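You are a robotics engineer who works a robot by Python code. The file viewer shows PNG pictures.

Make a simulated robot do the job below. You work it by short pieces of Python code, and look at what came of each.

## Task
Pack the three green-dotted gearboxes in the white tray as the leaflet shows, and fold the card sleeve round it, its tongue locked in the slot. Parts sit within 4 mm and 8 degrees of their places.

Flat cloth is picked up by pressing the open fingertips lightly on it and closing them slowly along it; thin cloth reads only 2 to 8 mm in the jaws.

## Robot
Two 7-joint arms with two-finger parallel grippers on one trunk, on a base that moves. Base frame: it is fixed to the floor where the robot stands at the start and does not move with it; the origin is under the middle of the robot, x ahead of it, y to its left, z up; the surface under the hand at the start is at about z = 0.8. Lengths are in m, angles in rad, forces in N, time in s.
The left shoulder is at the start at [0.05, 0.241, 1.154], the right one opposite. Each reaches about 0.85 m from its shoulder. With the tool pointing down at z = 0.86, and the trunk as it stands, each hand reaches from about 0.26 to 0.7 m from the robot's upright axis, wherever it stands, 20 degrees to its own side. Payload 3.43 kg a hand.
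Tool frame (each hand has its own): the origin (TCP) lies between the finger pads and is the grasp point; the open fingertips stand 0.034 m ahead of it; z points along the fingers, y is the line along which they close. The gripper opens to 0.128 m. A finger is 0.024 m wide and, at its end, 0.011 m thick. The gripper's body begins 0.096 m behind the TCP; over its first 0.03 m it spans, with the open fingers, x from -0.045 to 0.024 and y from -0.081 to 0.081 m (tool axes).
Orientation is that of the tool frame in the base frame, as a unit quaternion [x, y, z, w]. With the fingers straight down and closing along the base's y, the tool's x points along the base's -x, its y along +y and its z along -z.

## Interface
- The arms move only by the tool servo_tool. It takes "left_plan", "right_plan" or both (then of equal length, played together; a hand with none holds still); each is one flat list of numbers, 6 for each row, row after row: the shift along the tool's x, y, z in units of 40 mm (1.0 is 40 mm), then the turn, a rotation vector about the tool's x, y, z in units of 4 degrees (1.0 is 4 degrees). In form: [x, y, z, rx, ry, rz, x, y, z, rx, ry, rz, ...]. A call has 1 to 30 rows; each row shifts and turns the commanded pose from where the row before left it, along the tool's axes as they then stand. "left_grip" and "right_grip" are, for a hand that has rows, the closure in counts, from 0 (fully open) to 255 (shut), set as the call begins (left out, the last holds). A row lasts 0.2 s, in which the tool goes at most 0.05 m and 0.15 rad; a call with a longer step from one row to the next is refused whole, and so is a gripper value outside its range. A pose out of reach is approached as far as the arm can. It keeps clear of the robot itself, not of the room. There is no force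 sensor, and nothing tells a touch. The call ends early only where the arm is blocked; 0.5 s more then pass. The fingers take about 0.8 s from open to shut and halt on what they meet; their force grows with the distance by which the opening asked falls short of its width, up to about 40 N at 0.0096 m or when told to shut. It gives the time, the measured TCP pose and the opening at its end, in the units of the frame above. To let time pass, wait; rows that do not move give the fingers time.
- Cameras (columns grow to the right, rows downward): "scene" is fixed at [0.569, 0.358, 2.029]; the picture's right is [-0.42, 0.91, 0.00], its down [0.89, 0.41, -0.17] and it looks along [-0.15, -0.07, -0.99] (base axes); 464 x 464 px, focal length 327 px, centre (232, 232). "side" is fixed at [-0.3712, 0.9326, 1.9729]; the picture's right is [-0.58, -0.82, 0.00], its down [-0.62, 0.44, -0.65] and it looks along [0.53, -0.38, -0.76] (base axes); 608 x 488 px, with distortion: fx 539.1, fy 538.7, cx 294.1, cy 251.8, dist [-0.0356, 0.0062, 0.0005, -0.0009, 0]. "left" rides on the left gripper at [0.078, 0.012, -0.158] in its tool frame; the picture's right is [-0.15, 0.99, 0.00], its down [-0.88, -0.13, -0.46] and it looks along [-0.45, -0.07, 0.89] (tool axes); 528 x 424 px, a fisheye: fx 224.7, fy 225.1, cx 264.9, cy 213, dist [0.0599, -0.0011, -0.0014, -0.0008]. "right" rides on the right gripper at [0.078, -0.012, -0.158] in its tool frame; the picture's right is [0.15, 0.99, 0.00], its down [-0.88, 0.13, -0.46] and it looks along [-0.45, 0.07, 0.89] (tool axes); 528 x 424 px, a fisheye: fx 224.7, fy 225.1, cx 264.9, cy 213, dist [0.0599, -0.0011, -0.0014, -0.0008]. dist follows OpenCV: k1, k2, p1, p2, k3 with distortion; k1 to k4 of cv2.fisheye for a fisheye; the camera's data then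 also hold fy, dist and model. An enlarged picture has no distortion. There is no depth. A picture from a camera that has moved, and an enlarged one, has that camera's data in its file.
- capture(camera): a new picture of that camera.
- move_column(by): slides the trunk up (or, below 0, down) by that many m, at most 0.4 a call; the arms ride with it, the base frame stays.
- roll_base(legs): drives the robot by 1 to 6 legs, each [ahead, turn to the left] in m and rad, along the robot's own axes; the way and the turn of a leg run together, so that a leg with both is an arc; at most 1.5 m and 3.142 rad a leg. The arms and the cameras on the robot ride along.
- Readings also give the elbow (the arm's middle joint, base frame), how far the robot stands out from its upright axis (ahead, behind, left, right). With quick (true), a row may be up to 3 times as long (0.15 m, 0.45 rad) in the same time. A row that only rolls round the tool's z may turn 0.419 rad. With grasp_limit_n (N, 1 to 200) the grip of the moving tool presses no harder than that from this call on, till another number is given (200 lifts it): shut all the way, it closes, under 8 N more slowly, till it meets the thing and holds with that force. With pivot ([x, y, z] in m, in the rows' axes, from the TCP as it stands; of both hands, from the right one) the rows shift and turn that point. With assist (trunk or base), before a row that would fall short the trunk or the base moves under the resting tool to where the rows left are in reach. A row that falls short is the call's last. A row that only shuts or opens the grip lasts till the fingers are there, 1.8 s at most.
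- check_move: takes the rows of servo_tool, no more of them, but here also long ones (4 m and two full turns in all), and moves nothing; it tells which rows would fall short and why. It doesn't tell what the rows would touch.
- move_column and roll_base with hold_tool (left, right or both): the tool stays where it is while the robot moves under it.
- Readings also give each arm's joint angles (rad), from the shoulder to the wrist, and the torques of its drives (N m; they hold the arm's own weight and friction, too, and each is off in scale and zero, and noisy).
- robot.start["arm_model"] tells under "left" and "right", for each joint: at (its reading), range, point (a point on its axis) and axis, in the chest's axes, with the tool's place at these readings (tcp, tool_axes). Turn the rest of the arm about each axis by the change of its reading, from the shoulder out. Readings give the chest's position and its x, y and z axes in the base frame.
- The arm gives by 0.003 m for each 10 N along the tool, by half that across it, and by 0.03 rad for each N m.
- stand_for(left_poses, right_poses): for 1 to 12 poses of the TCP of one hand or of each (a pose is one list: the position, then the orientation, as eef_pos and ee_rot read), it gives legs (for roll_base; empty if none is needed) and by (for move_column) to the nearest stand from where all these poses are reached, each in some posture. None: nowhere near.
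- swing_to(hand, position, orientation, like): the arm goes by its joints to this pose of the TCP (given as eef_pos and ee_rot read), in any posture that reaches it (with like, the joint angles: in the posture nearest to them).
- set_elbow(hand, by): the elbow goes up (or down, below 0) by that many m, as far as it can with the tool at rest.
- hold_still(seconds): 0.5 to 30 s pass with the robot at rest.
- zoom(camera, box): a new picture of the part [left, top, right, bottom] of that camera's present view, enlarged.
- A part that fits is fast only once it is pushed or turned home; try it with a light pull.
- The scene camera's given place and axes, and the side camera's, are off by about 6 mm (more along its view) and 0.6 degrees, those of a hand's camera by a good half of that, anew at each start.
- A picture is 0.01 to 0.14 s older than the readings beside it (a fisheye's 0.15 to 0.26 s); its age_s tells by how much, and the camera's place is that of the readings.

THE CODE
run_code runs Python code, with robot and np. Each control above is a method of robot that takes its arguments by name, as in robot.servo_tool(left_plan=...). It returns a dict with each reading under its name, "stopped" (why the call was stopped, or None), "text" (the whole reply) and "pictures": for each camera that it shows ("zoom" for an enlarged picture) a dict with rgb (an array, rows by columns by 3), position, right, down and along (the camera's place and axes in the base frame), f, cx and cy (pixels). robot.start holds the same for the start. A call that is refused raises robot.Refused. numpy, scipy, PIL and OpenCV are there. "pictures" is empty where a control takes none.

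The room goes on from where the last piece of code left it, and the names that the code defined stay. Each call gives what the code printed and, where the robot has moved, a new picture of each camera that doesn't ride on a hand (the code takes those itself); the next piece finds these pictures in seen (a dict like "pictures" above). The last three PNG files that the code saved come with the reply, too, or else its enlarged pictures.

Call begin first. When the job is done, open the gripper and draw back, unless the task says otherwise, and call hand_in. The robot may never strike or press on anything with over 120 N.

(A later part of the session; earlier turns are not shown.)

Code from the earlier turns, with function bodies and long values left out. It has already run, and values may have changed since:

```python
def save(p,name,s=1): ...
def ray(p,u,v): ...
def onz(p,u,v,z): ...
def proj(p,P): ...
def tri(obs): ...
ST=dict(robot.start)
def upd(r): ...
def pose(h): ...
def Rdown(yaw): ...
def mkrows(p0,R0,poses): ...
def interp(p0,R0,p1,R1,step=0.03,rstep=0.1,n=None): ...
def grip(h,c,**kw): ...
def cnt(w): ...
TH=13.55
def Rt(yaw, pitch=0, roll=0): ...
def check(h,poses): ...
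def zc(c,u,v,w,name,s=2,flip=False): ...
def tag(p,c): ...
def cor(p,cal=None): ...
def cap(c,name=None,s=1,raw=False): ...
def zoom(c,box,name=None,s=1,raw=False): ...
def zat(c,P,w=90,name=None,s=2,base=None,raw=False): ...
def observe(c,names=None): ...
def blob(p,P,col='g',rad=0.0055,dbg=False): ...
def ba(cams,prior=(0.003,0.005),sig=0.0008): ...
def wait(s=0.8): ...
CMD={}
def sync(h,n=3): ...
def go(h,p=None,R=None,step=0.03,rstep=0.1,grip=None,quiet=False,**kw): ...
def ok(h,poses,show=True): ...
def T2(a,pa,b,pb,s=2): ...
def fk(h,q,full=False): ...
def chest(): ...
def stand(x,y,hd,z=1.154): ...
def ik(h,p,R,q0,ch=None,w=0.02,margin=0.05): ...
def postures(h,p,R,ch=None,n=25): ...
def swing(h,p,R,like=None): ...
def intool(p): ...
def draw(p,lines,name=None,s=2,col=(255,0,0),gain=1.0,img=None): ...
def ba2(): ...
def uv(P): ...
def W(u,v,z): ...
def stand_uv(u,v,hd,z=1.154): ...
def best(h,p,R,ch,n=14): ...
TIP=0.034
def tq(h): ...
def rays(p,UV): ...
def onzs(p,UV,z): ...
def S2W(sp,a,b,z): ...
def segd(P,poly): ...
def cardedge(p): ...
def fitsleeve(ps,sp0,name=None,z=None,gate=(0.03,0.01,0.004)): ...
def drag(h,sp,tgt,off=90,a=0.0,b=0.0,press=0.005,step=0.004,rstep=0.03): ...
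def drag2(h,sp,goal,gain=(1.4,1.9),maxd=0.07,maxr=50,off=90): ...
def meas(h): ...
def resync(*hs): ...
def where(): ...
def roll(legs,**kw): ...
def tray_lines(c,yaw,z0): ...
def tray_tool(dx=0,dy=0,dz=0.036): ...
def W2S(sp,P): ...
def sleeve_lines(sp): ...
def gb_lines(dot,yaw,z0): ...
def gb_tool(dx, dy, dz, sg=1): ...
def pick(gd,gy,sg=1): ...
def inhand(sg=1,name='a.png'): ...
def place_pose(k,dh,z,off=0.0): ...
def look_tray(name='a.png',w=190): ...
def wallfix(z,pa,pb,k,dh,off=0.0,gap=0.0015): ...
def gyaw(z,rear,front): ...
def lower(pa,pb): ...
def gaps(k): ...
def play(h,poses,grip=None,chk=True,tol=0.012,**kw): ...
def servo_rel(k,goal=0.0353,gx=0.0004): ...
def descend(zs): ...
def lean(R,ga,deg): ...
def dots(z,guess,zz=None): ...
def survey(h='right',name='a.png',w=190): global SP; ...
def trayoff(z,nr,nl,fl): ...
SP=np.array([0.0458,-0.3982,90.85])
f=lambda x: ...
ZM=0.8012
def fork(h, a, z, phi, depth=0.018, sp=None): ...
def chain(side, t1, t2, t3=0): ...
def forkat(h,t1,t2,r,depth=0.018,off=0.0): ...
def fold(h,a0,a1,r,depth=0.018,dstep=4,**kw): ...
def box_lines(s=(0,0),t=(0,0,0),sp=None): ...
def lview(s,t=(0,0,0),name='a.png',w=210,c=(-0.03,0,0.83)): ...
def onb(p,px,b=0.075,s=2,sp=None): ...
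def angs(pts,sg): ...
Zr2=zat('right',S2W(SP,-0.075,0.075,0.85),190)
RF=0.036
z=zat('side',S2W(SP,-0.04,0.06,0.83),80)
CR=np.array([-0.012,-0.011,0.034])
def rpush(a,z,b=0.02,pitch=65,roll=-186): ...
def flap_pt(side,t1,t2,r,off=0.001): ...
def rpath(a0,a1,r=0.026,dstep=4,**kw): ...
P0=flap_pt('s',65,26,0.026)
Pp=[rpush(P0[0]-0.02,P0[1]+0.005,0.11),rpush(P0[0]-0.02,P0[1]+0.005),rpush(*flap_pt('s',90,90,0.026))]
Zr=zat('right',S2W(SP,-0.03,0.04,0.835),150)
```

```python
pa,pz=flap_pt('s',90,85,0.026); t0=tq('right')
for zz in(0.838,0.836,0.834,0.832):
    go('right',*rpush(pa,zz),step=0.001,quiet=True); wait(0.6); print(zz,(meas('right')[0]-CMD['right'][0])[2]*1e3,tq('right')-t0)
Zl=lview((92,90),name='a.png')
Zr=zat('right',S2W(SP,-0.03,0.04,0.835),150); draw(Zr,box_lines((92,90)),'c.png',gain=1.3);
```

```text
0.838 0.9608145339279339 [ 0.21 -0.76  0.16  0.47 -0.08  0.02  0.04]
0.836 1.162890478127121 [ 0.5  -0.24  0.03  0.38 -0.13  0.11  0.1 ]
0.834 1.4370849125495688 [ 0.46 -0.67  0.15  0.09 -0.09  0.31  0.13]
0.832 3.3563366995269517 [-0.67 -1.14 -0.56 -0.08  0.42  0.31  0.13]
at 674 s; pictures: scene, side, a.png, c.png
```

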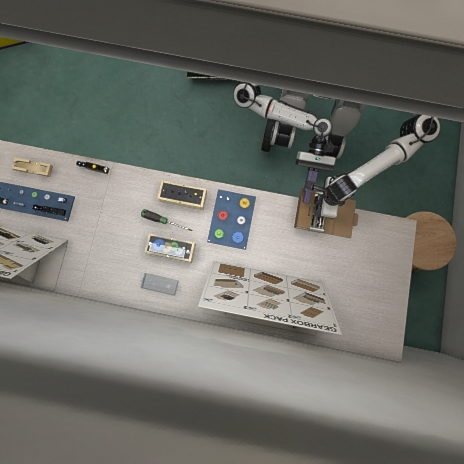

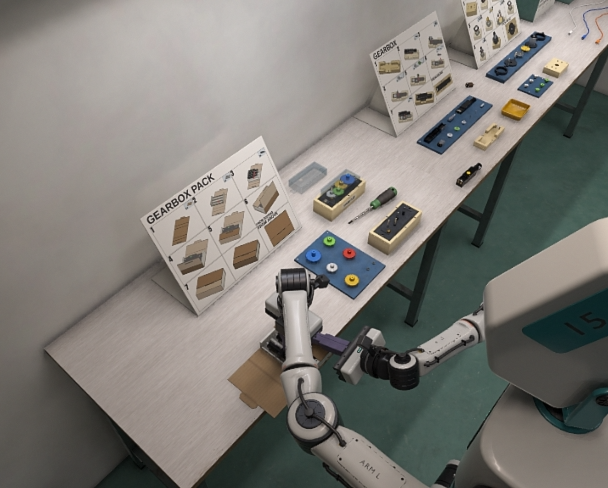

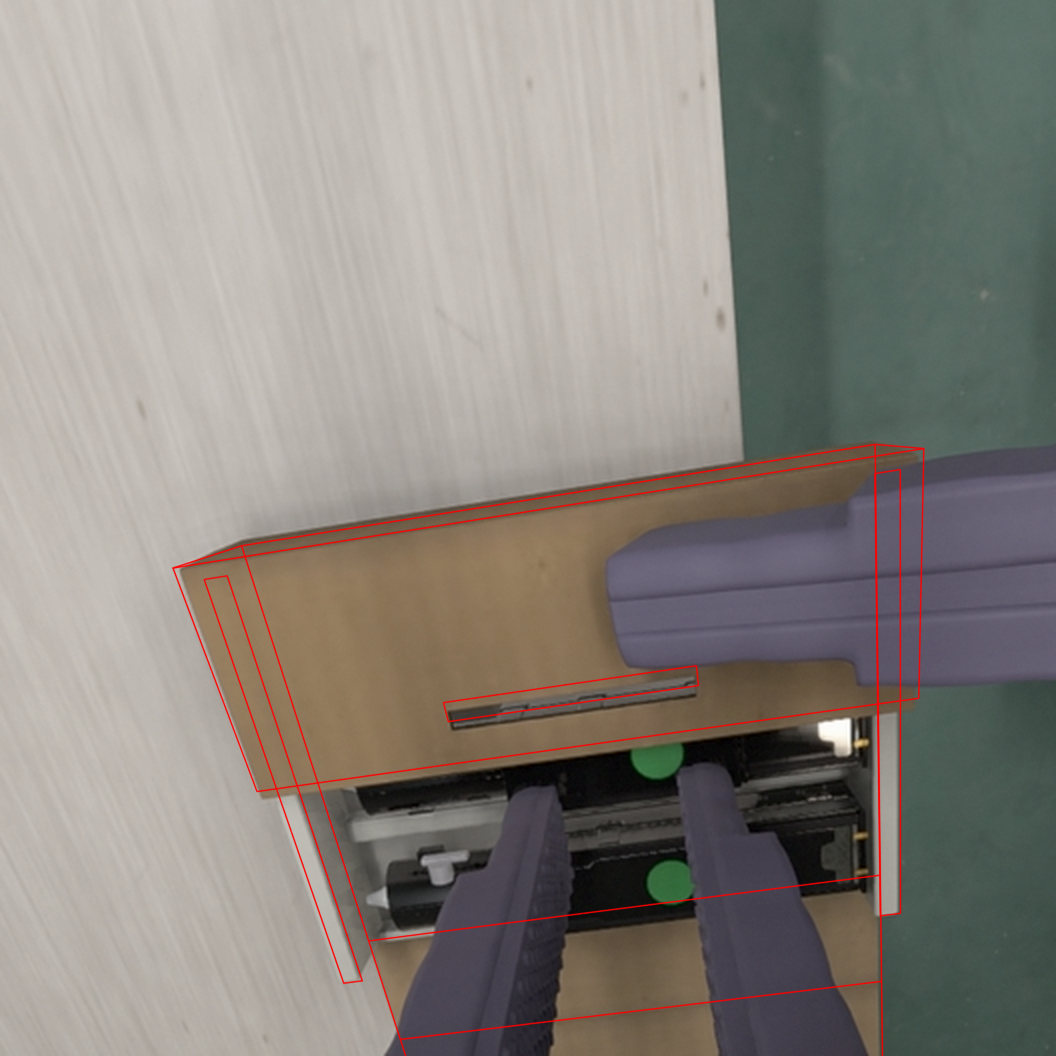

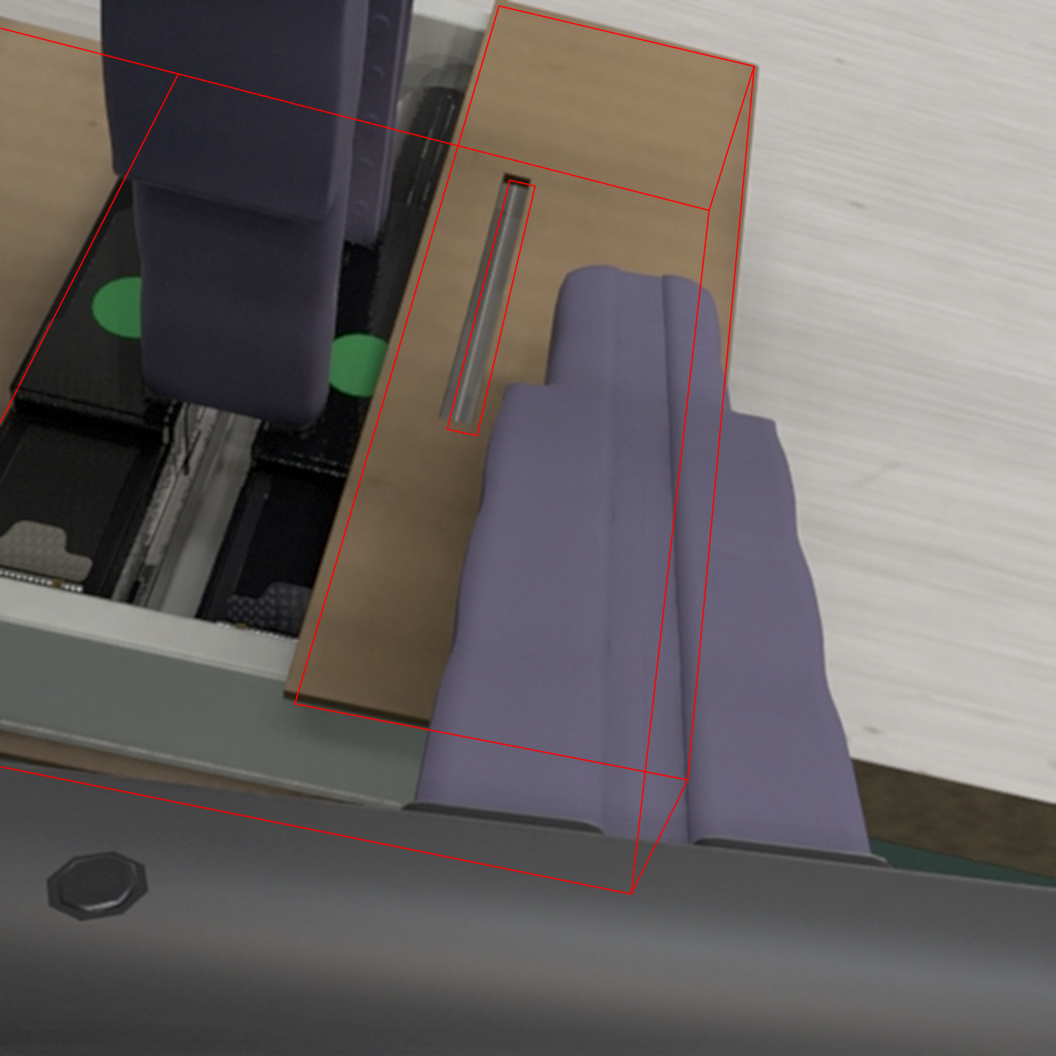

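```python
go('right',*rpush(*flap_pt('s',90,85,0.026)),step=0.002,quiet=True)
rpath((90,85),(62,60))
P0=flap_pt('s',62,60,0.026)
go('right',*rpush(P0[0]-0.012,P0[1]+0.02),step=0.006,quiet=True)
go('right',*rpush(P0[0]-0.012,P0[1]+0.025,0.12),step=0.015,quiet=True); wait()
lview((65,63),name='a.png')
def tfork(t1,t2,r,depth=0.018,roll0=-270):
    A,B,C,_=chain('t',t1,t2); P=B+(C-B)/np.linalg.norm(C-B)*r
    return S2W(SP,P[0],0.075-depth+TIP,P[1]),Rt(TH+SP[2]-90,90,roll0+t1+t2)
RT=0.045
for r0 in(-270,-90):
    print(r0,ok('right',[fork('right',0.0,0.87,90,-0.04),(tfork(0,0,RT,-0.04,r0)[0]+[0,0,0.03],tfork(45,0,RT,-0.04,r0)[1] if r0==-270 else Rt(TH,90,-100)),tfork(0,0,RT,-0.02,r0),tfork(0,0,RT,0.018,r0),tfork(45,0,RT,0.018,r0),tfork(92,0,RT,0.018,r0),tfork(55,0,RT,0.085,r0)]))
print(ST['right_joint angles'])
```

```text
err [-0.3  0.4 -1.1]
-270 True
-90 True
[0.623, 0.494, -1.333, 2.286, -0.379, -1.653, -1.963]
at 682 s; pictures: scene, side, a.png
```

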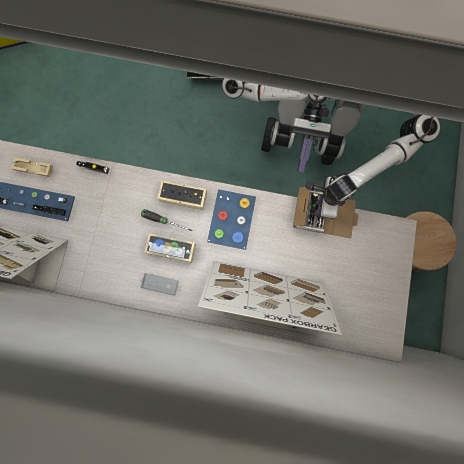

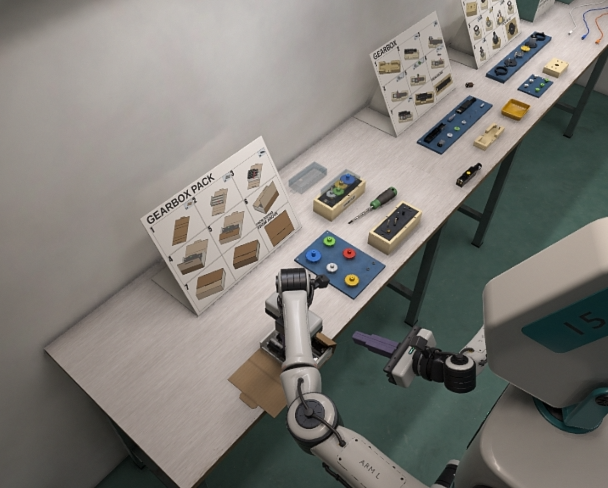

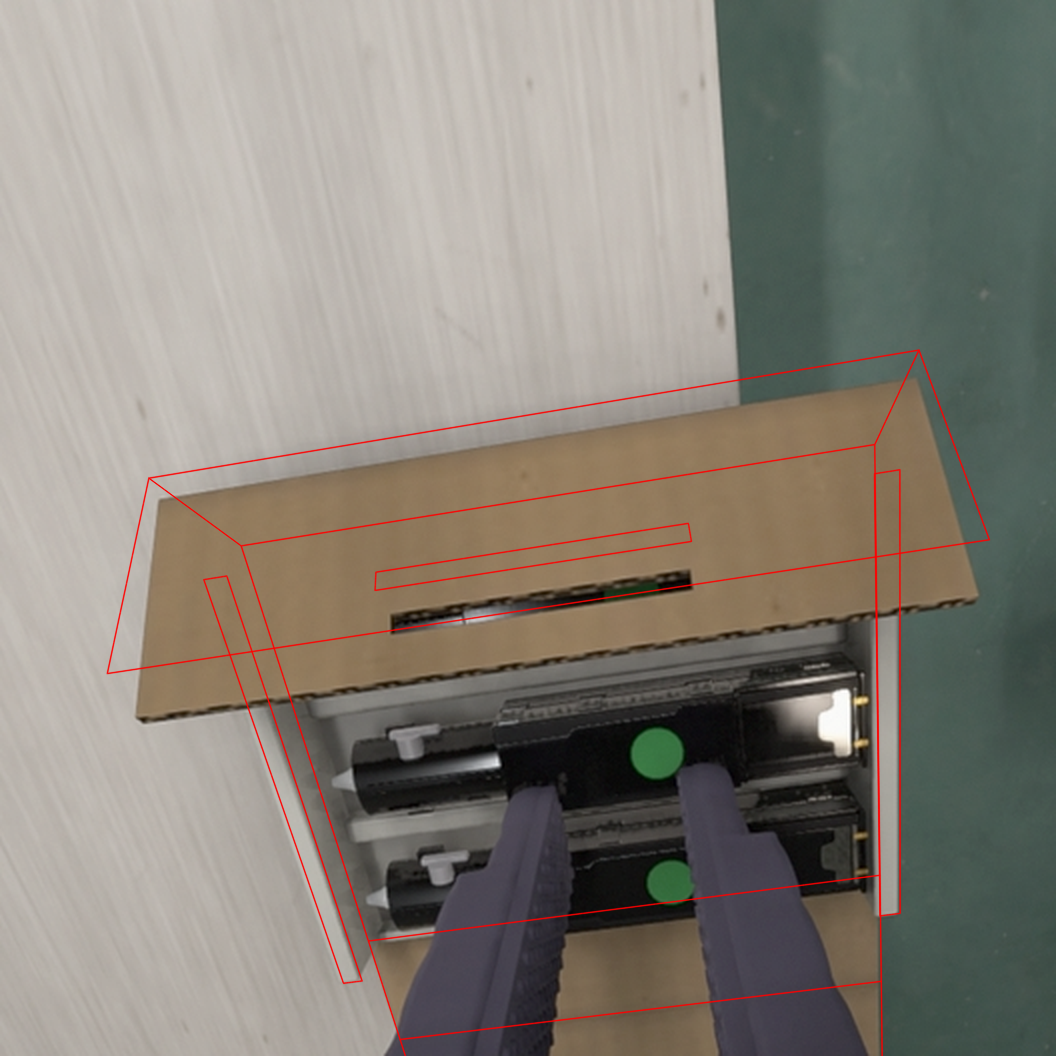

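```python
go('right',*fork('right',0.0,0.87,90,-0.04),step=0.015,grip=cnt(0.02),quiet=True)
go('right',tfork(0,0,RT,-0.04)[0]+[0,0,0.03],tfork(45,0,RT)[1],step=0.015,quiet=True)
go('right',*tfork(0,0,RT,-0.015),step=0.01); wait()
z=zat('right',S2W(SP,0.136,0.075,ZM),110); draw(z,sleeve_lines(SP),'b.png',gain=1.3,s=1.5); print(ST['right_joint angles'],ST['right_elbow'],ST['right_grip_width'])
```

```text
right at [0.0305 0.6303 0.7989] err mm [-0.2  1.  -2.5] rot deg [-0.11 -0.01 -0.04] w 0.0199
[0.623, -0.267, -1.82, 1.042, -0.857, -1.555, -2.793] [-0.145, 0.2978, 0.9162] 0.0199
at 689 s; pictures: scene, side, b.png
```

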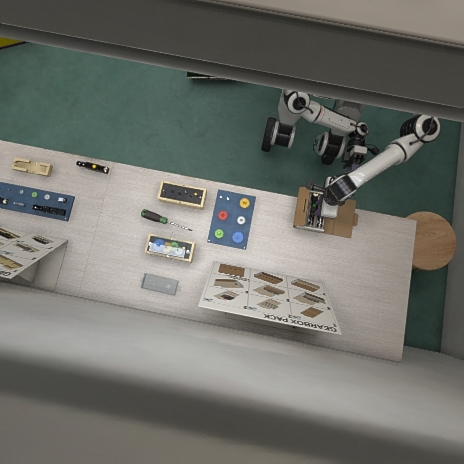

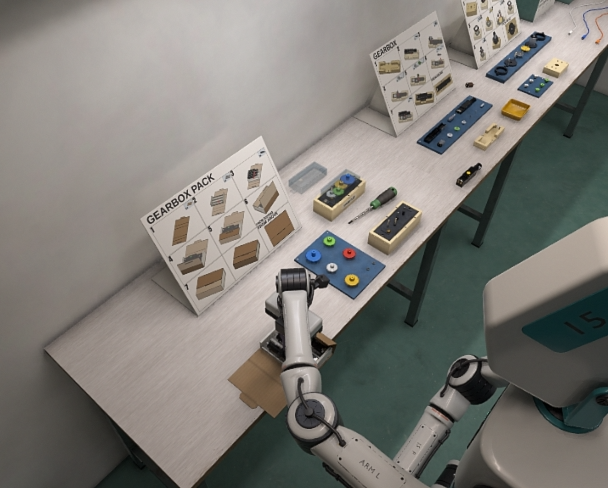

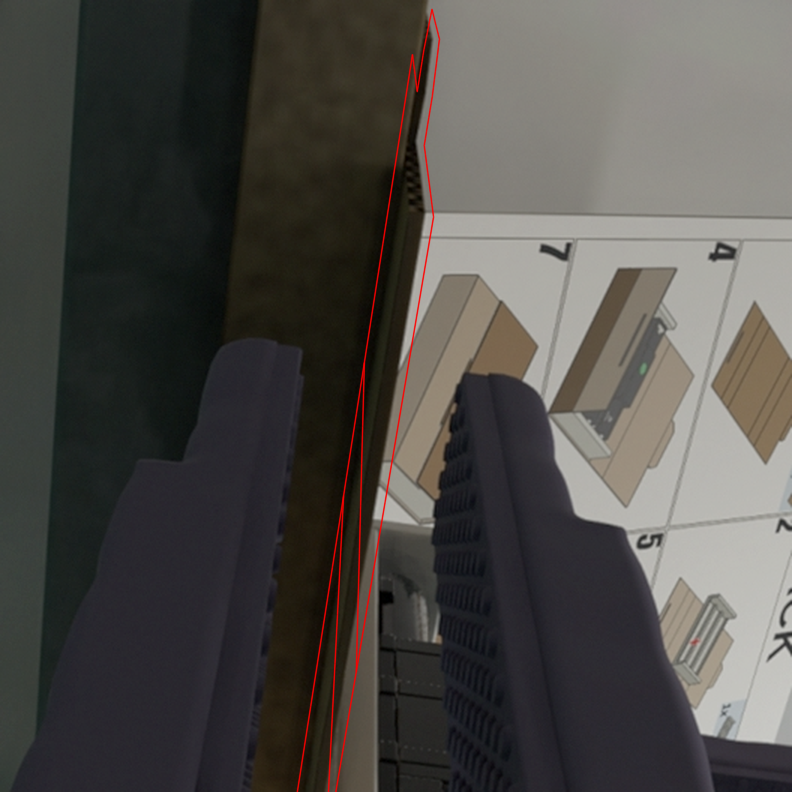

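```python
def tfold(a0,a1,r,depth=0.018,dstep=4,**kw):
    a0=np.array(a0,float); a1=np.array(a1,float); n=int(np.ceil(max(abs(a1-a0).max(),abs((a1-a0).sum()))/dstep))
    play('right',[tfork(*(a0+(a1-a0)*k/n),r,depth) for k in range(1,n+1)],**kw); wait()
    p1,R1=pose('right'); print('err',np.round(uv(p1)-uv(CMD['right'][0]),4)*1e3,np.degrees((R1*CMD['right'][1].inv()).as_rotvec()))
p,R=tfork(0,0,RT); go('right',p+[0,0,0.001],R,step=0.006)
grip('right',cnt(0.0045)); wait(0.8); print(ST['right_grip_width'])
tfold((0,0),(45,0),RT)
z=zat('right',S2W(SP,0.09,0.075,0.85),190); draw(z,box_lines((71,67),(45,0,0)),'b.png',gain=1.3,s=1.5)
tfold((45,0),(92,0),RT)
z=zat('right',S2W(SP,0.055,0.05,0.89),190); draw(z,box_lines((71,67),(92,0,0)),'c.png',gain=1.3)
lview((71,67),(92,0,0),name='a.png',c=(0,0,0.83));
```

```text
right at [0.0627 0.637  0.8   ] err mm [-0.  -0.5 -2.4] rot deg [-0.05 -0.06  0.01] w 0.0199
right width 0.004
0.004
err [ 0.3 -0.2 -2.7] [ 0.0022 -0.1246  0.1613]
err [ 0.1  1.6 -1.7] [ 0.0622 -0.1628 -0.0223]
at 699 s; pictures: scene, side, b.png, c.png, a.png
```

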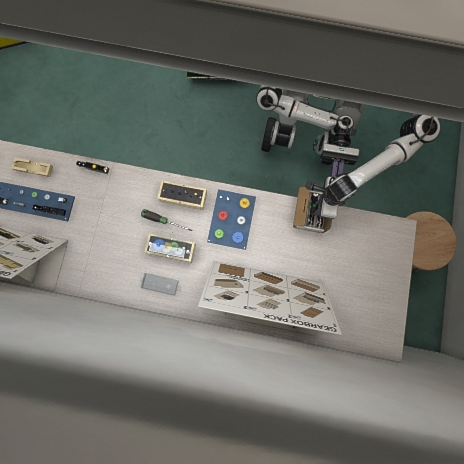

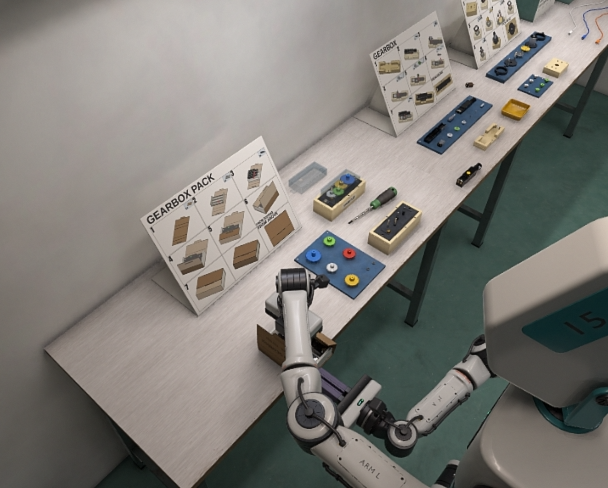

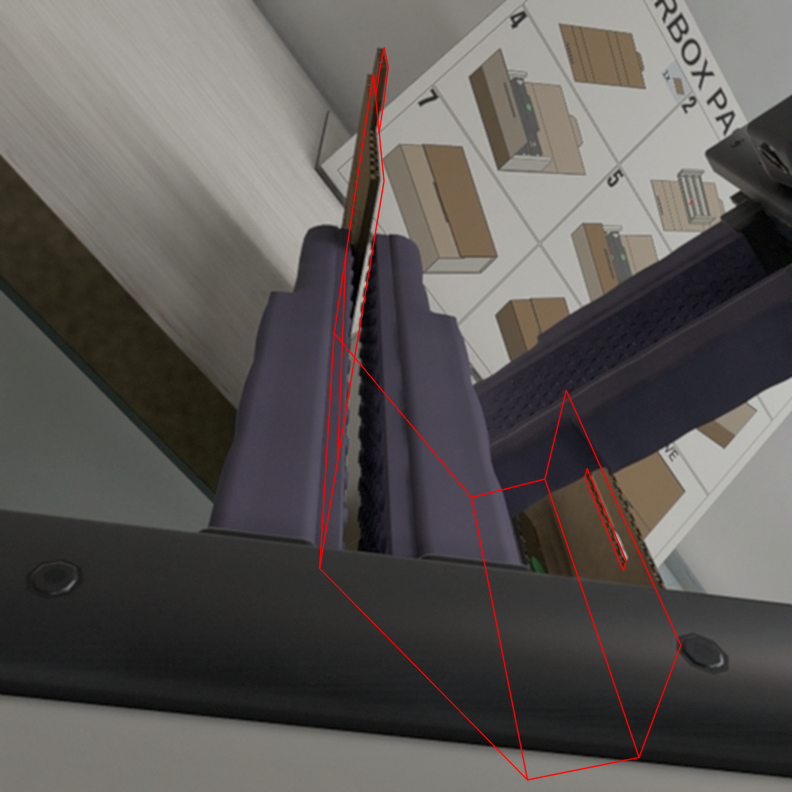

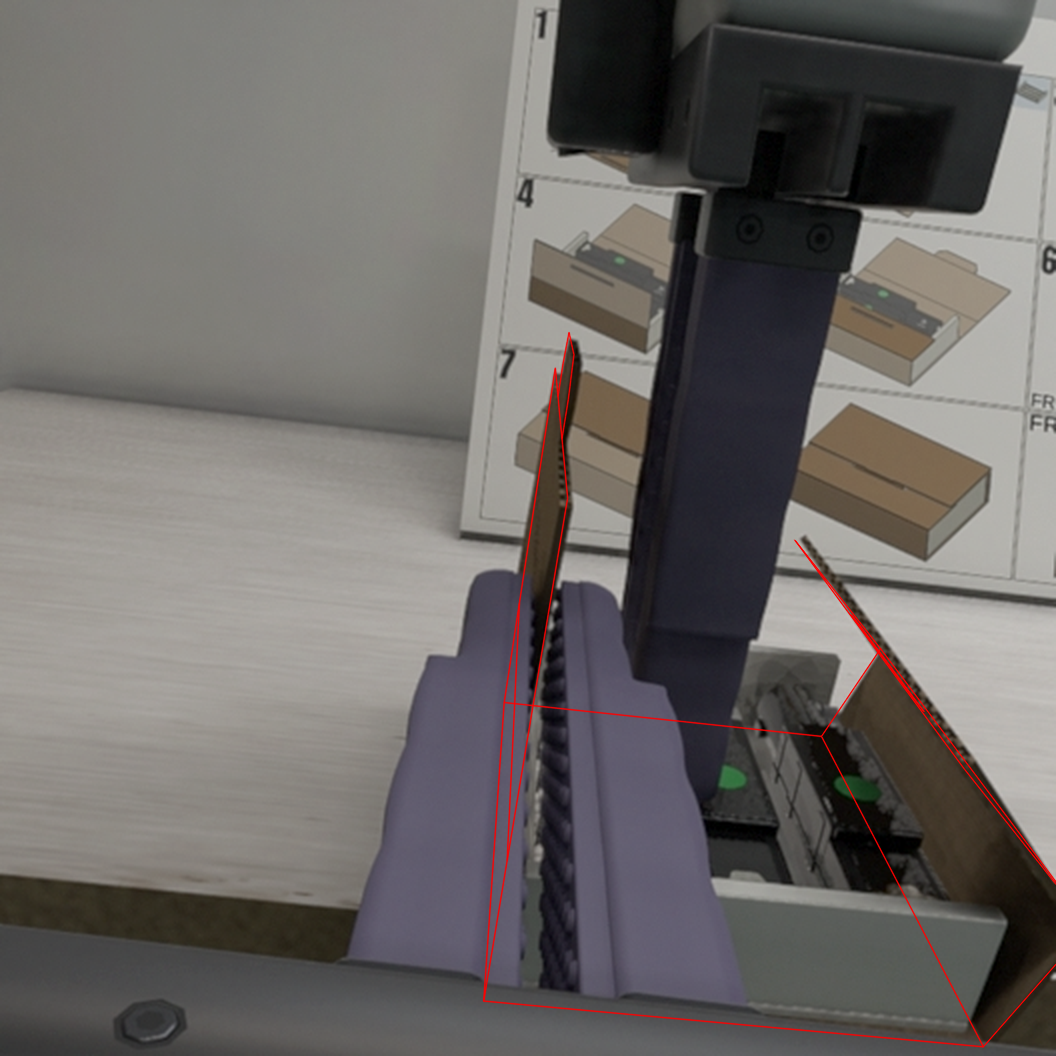

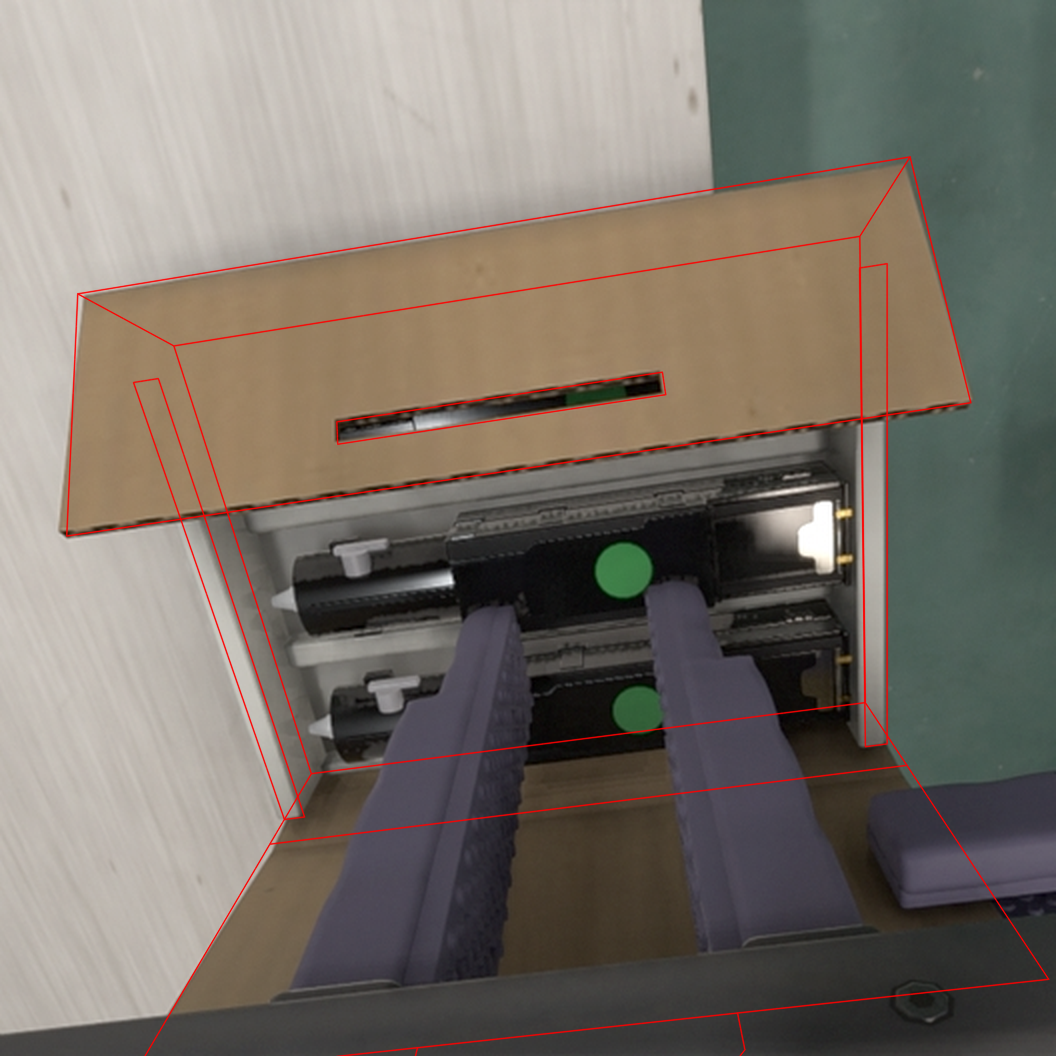

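```python
wait(3)
tfold((92,0),(68,0),RT)
grip('right',cnt(0.010)); wait(0.6)
go('right',*tfork(68,0,RT,0.088),step=0.005); 
grip('right',cnt(0.004)); wait(0.8); print(ST['right_grip_width'])
tfold((68,0),(58,0),RT,0.088)
# left hand off the gearboxes, and up
go('left',S2W(SP,0.018,0.007,0.872),step=0.003,quiet=True)
go('left',S2W(SP,0.025,0.005,0.975),step=0.015,grip=cnt(0.015)); wait()
Zr=zat('right',S2W(SP,0.11,0.03,0.895),110); draw(Zr,box_lines((71,67),(58,0,0)),'b.png',gain=1.3)
lview((71,67),(58,0,0),name='a.png',c=(0.02,0,0.83),w=190);
```

```text
err [-0.2  1.2 -1.3] [-0.125   0.0167  0.2506]
right width 0.0098
right at [0.1433 0.6064 0.8742] err mm [ 0.2  0.5 -2.3] rot deg [-0.1  -0.09  0.1 ] w 0.0098
right width 0.004
0.004
err [ 1.5  0.  -2.1] [-0.0267 -0.0793  0.0793]
left at [0.1746 0.552  0.9751] err mm [1.  0.4 0.1] rot deg [-0.16 -0.02  0.14] w 0.0149
at 716 s; pictures: scene, side, b.png, a.png
```

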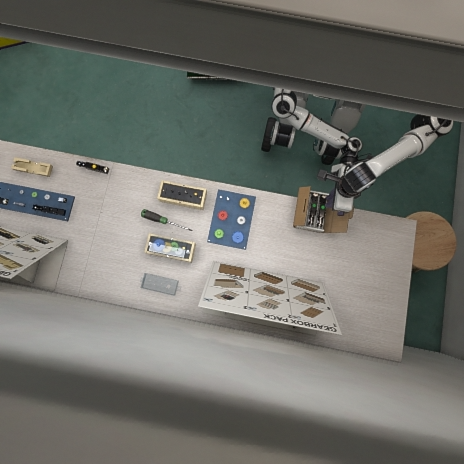

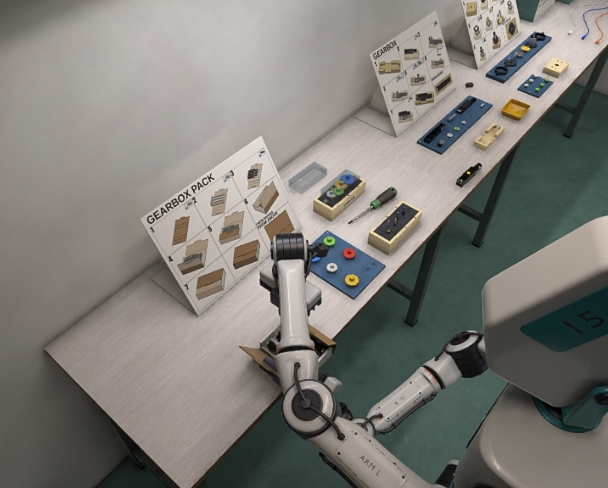

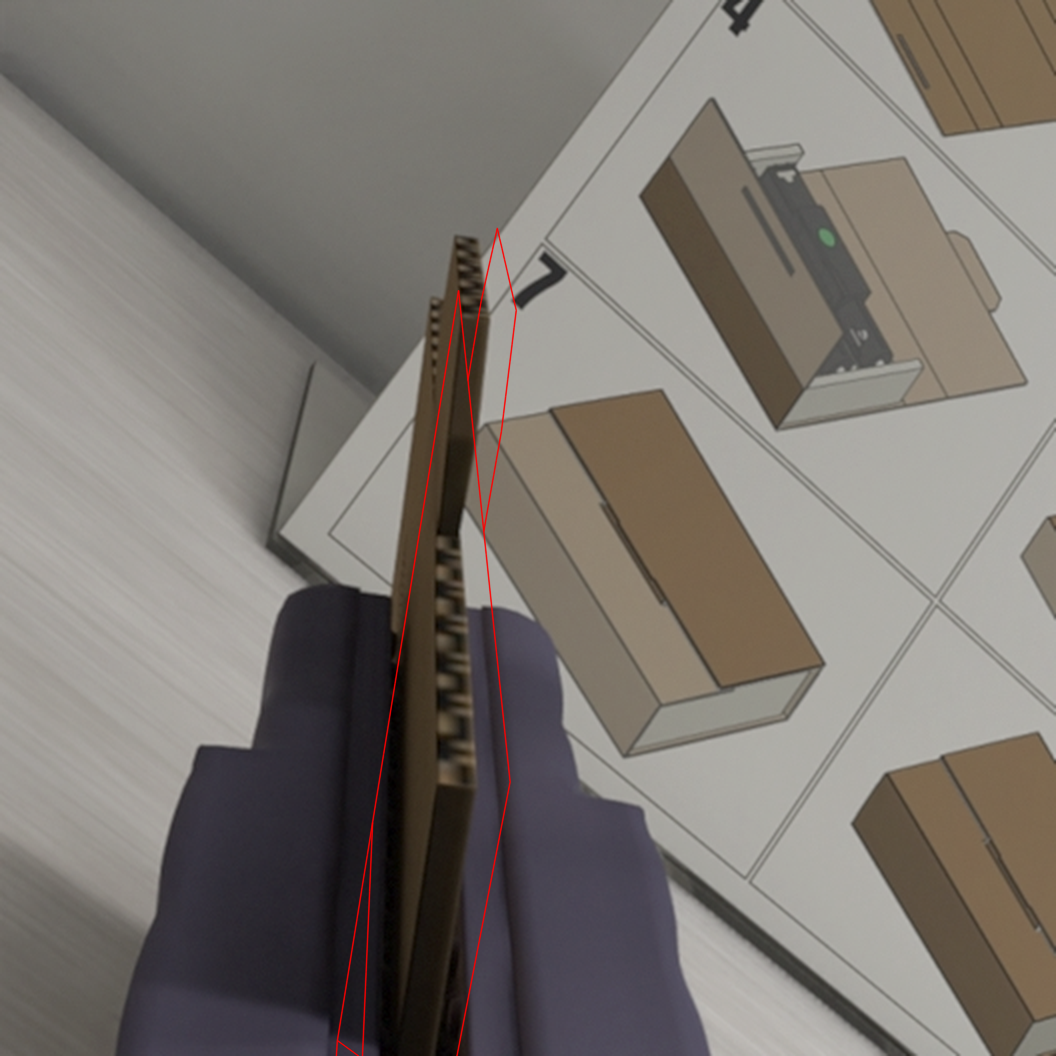

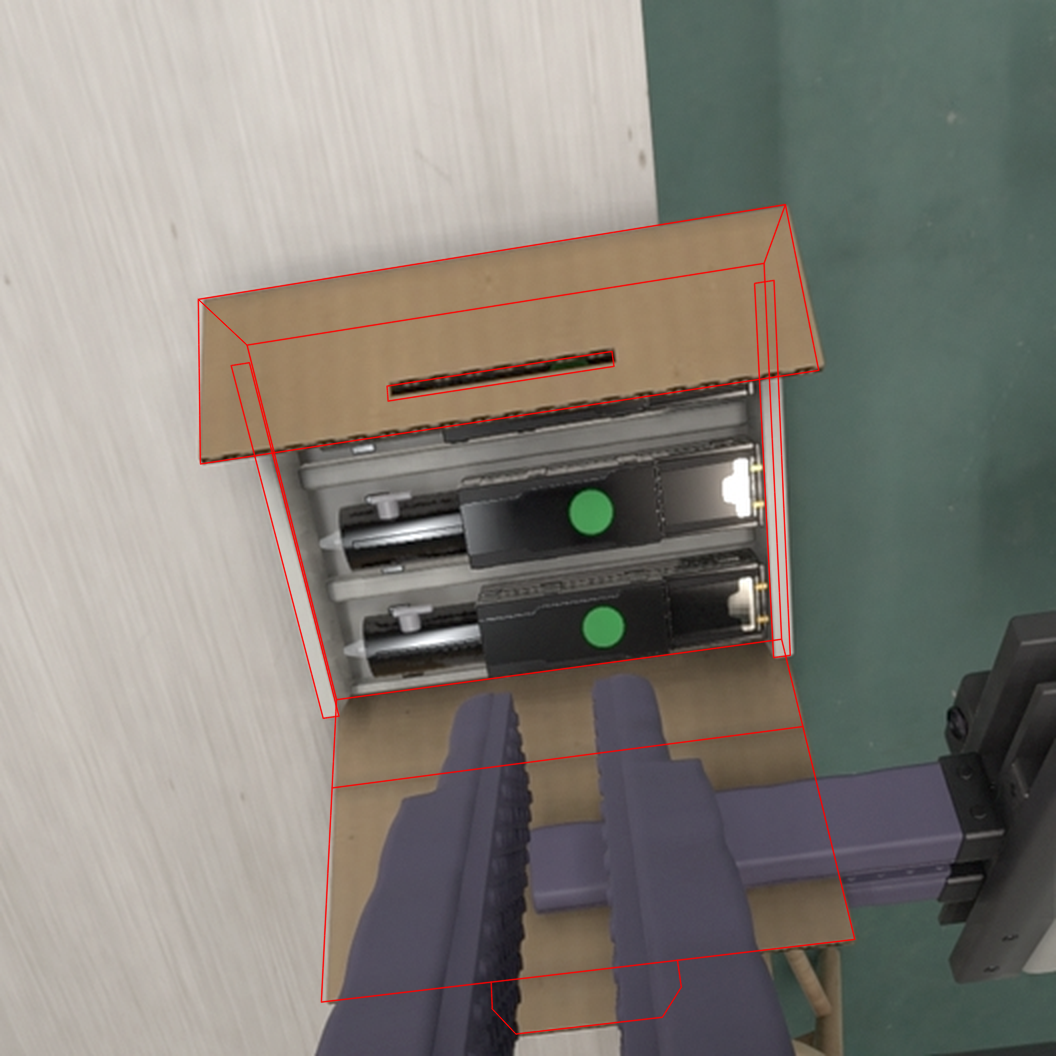

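```python
import inspect
wait(0.5)
pl=cap('left'); pr=cap('right')
draw(pl,box_lines((71,67),(58,0,0)),'a.png',s=2,gain=1.3)
draw(pr,box_lines((71,67),(58,0,0)),'b.png',s=2,gain=1.3)
print(onb(Zr,(457,785)), onb(Zr,(474,315),b=0.02), chain('t',58,0))
ps=cap('side')
z=zat('side',S2W(SP,0.03,0,0.85),160,'c.png')
```

```text
[0.1148 0.8919] [0.1234 0.9052] (array([0.0548, 0.8014]), array([0.0739, 0.8319]), array([0.1127, 0.894 ]), array([0.1211, 0.9076]))
at 717 s; pictures: scene, side, a.png, b.png, c.png
```

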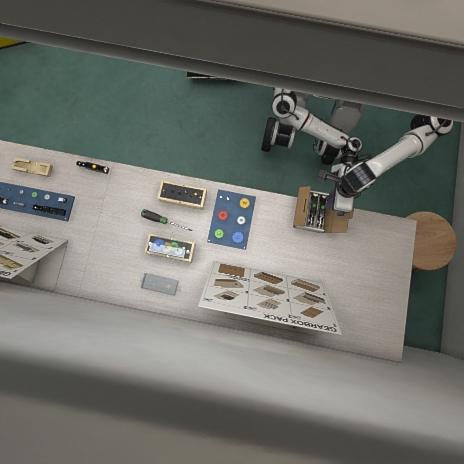

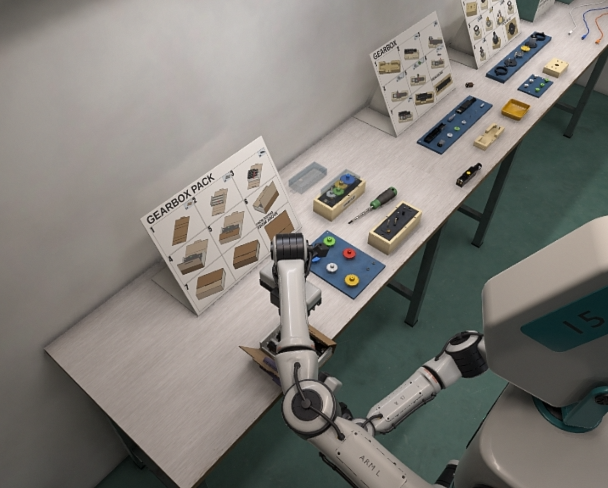

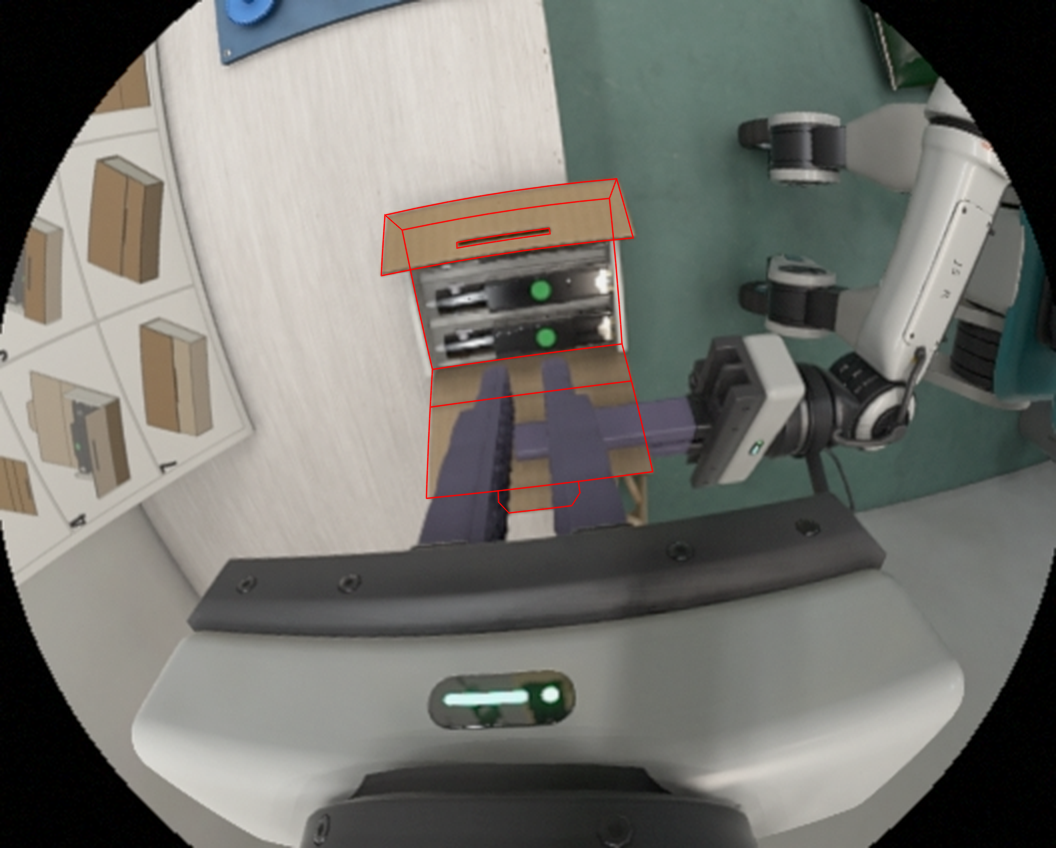

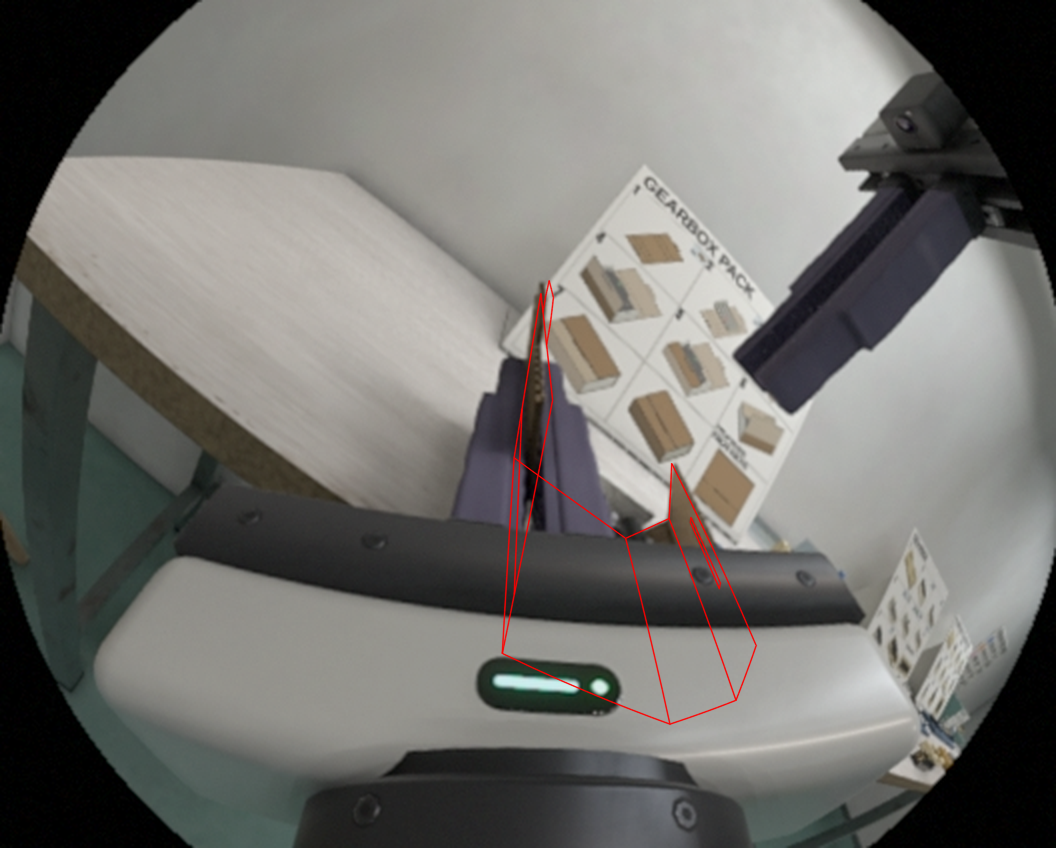

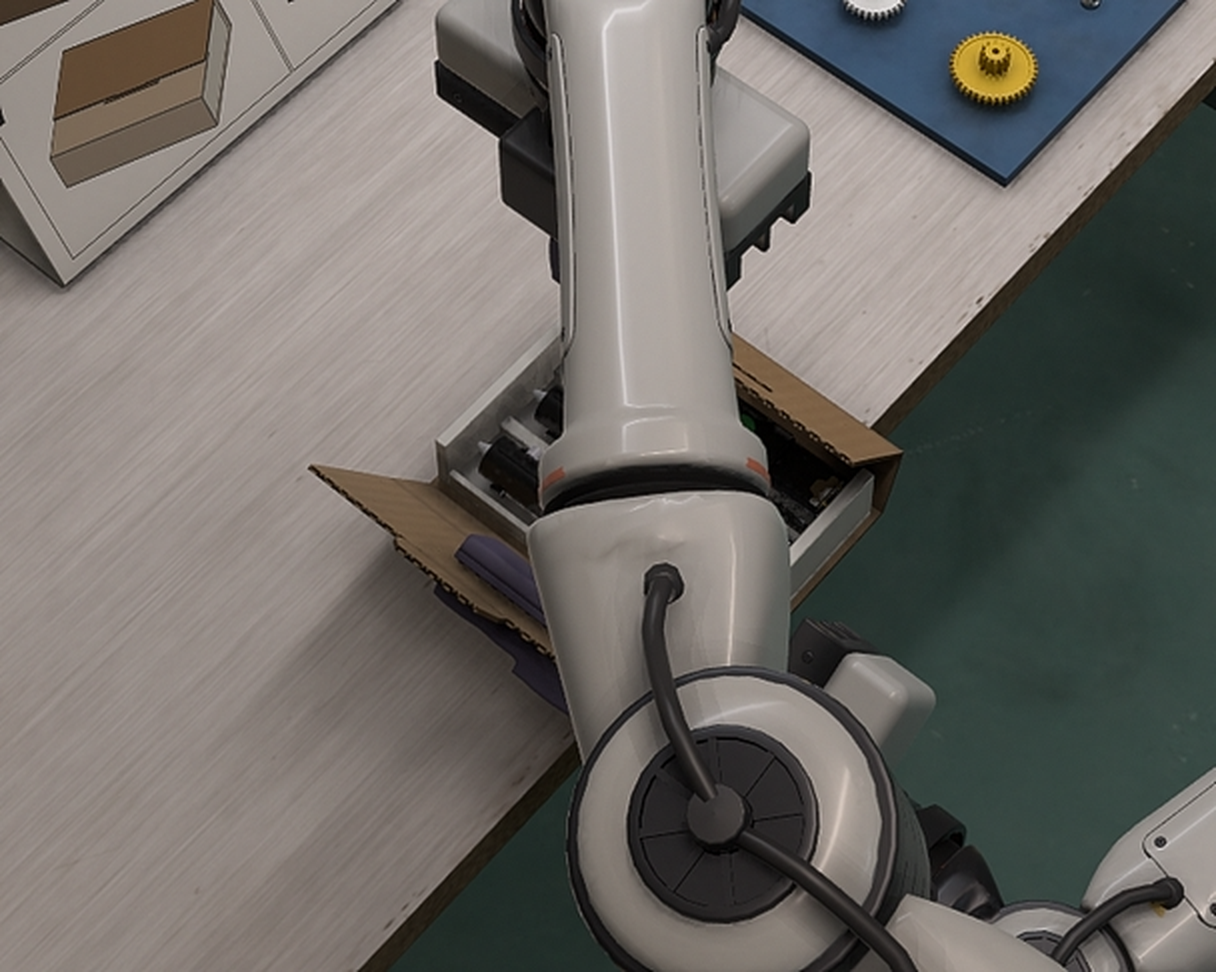

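```python
H5=np.array([0.1148,0.8919])
Rh=Rt(TH+SP[2])
def lt(a,z,b=0.0,R=None):
    R=Rh if R is None else R
    return S2W(SP,a,b,z)-R.apply([0.012,0,0.034]),R
go('left',*lt(H5[0]+0.020,0.941))
go('left',*lt(H5[0]+0.020,H5[1]+0.010),step=0.01)
wait()
print(W2S(SP,pose('left')[0]))
z=zat('right',S2W(SP,H5[0],0.02,H5[1]),120); draw(z,box_lines((71,67),(58,0,0))+[[S2W(SP,H5[0]+0.02,b,H5[1]+0.010)] for b in (-0.018,0.018)],'a.png',gain=1.5)
```

```text
left at [0.1487 0.6712 0.9744] err mm [ 0.6  0.4 -0.6] rot deg [-0.23 -0.11  0.14] w 0.0149
left at [0.1481 0.6701 0.9364] err mm [-0.  -0.7  0.5] rot deg [-0.16 -0.02  0.14] w 0.0149
[0.1461 0.0005 0.9366]
at 720 s; pictures: scene, side, a.png
```

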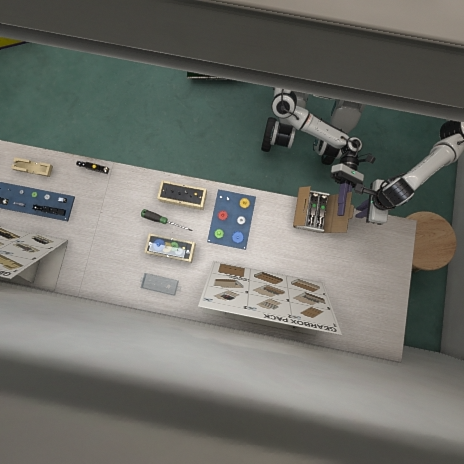

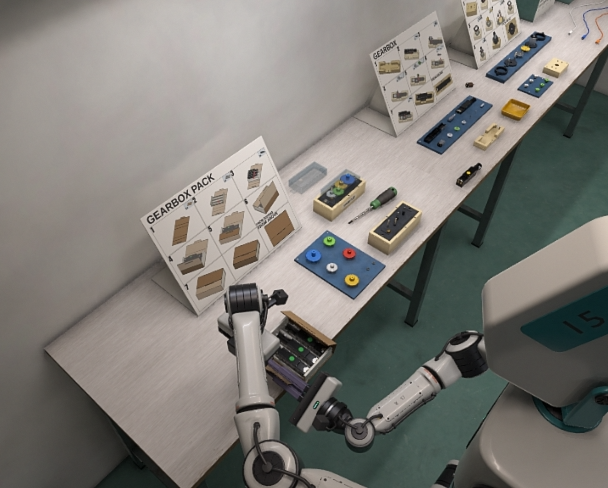

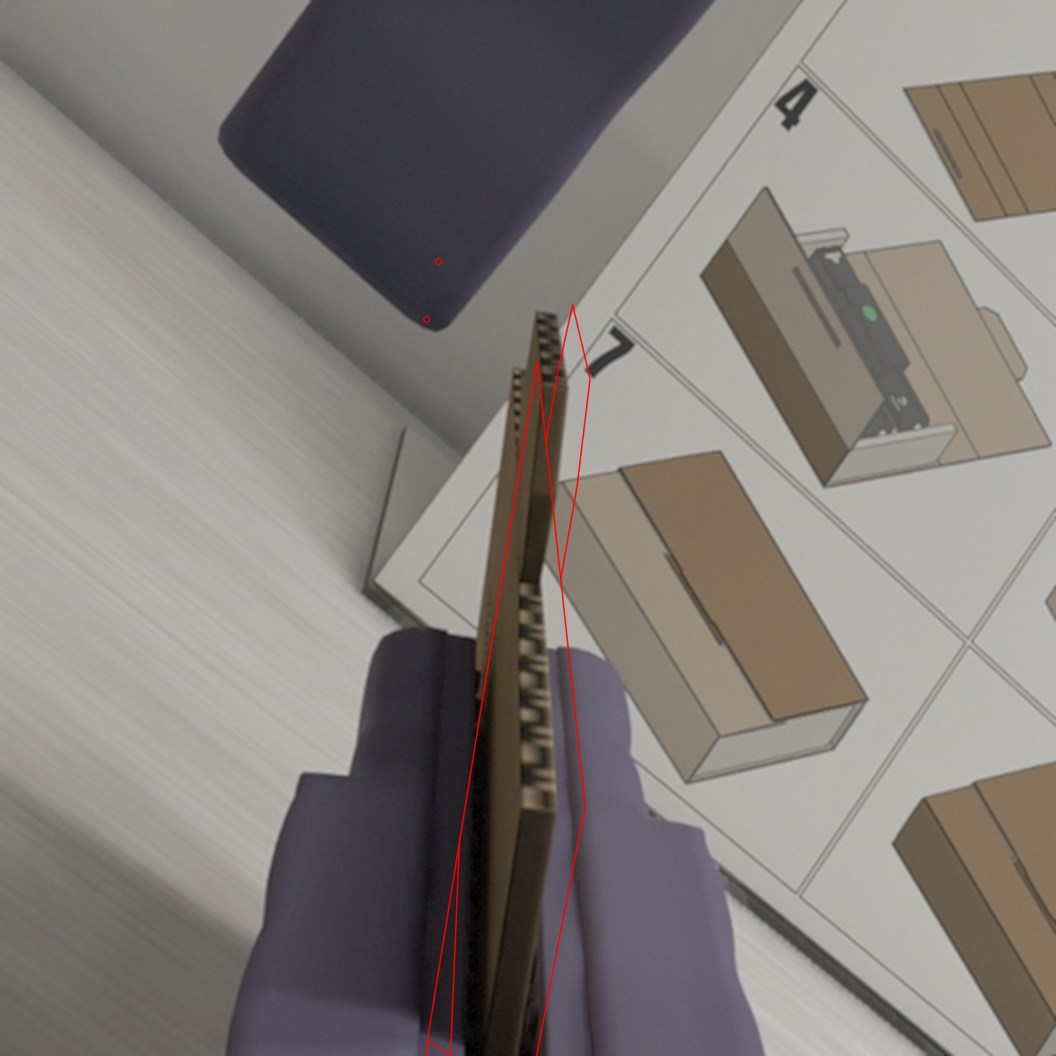

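```python
def lsw(pts,b=0.0,step=0.003):
    poses=[]; p0,R0=CMD['left']
    for d in pts:
        p,R=lt(H5[0]+d[0]*1e-3,H5[1]+d[1]*1e-3,b)
        poses+=interp(p0,R0,p,R,step,0.1); p0,R0=p,R
    play('left',poses); wait()
    p1,R1=pose('left'); X=W2S(SP,p1+R1.apply([0.012,0,0.034])); print('edge rel H5 mm',np.round((np.array([X[0],X[2]])-H5)*1e3,1))
def rview(name='a.png',t=(58,0,0),w=120,s=(71,67),c=None,gain=1.5,lines=True):
    c=(H5[0]-0.005,0.02,H5[1]) if c is None else c
    z=zat('right',S2W(SP,*c),w); draw(z,box_lines(s,t) if lines else [],name,gain=gain); return z
lsw([(0,10)]); z1=rview('a.png',(58,0,45))
lsw([(-5,9)]); z2=rview('b.png',(58,0,70))
```

```text
edge rel H5 mm [ 1.2 11. ]
edge rel H5 mm [-4.2  9.8]
at 724 s; pictures: scene, side, a.png, b.png
```

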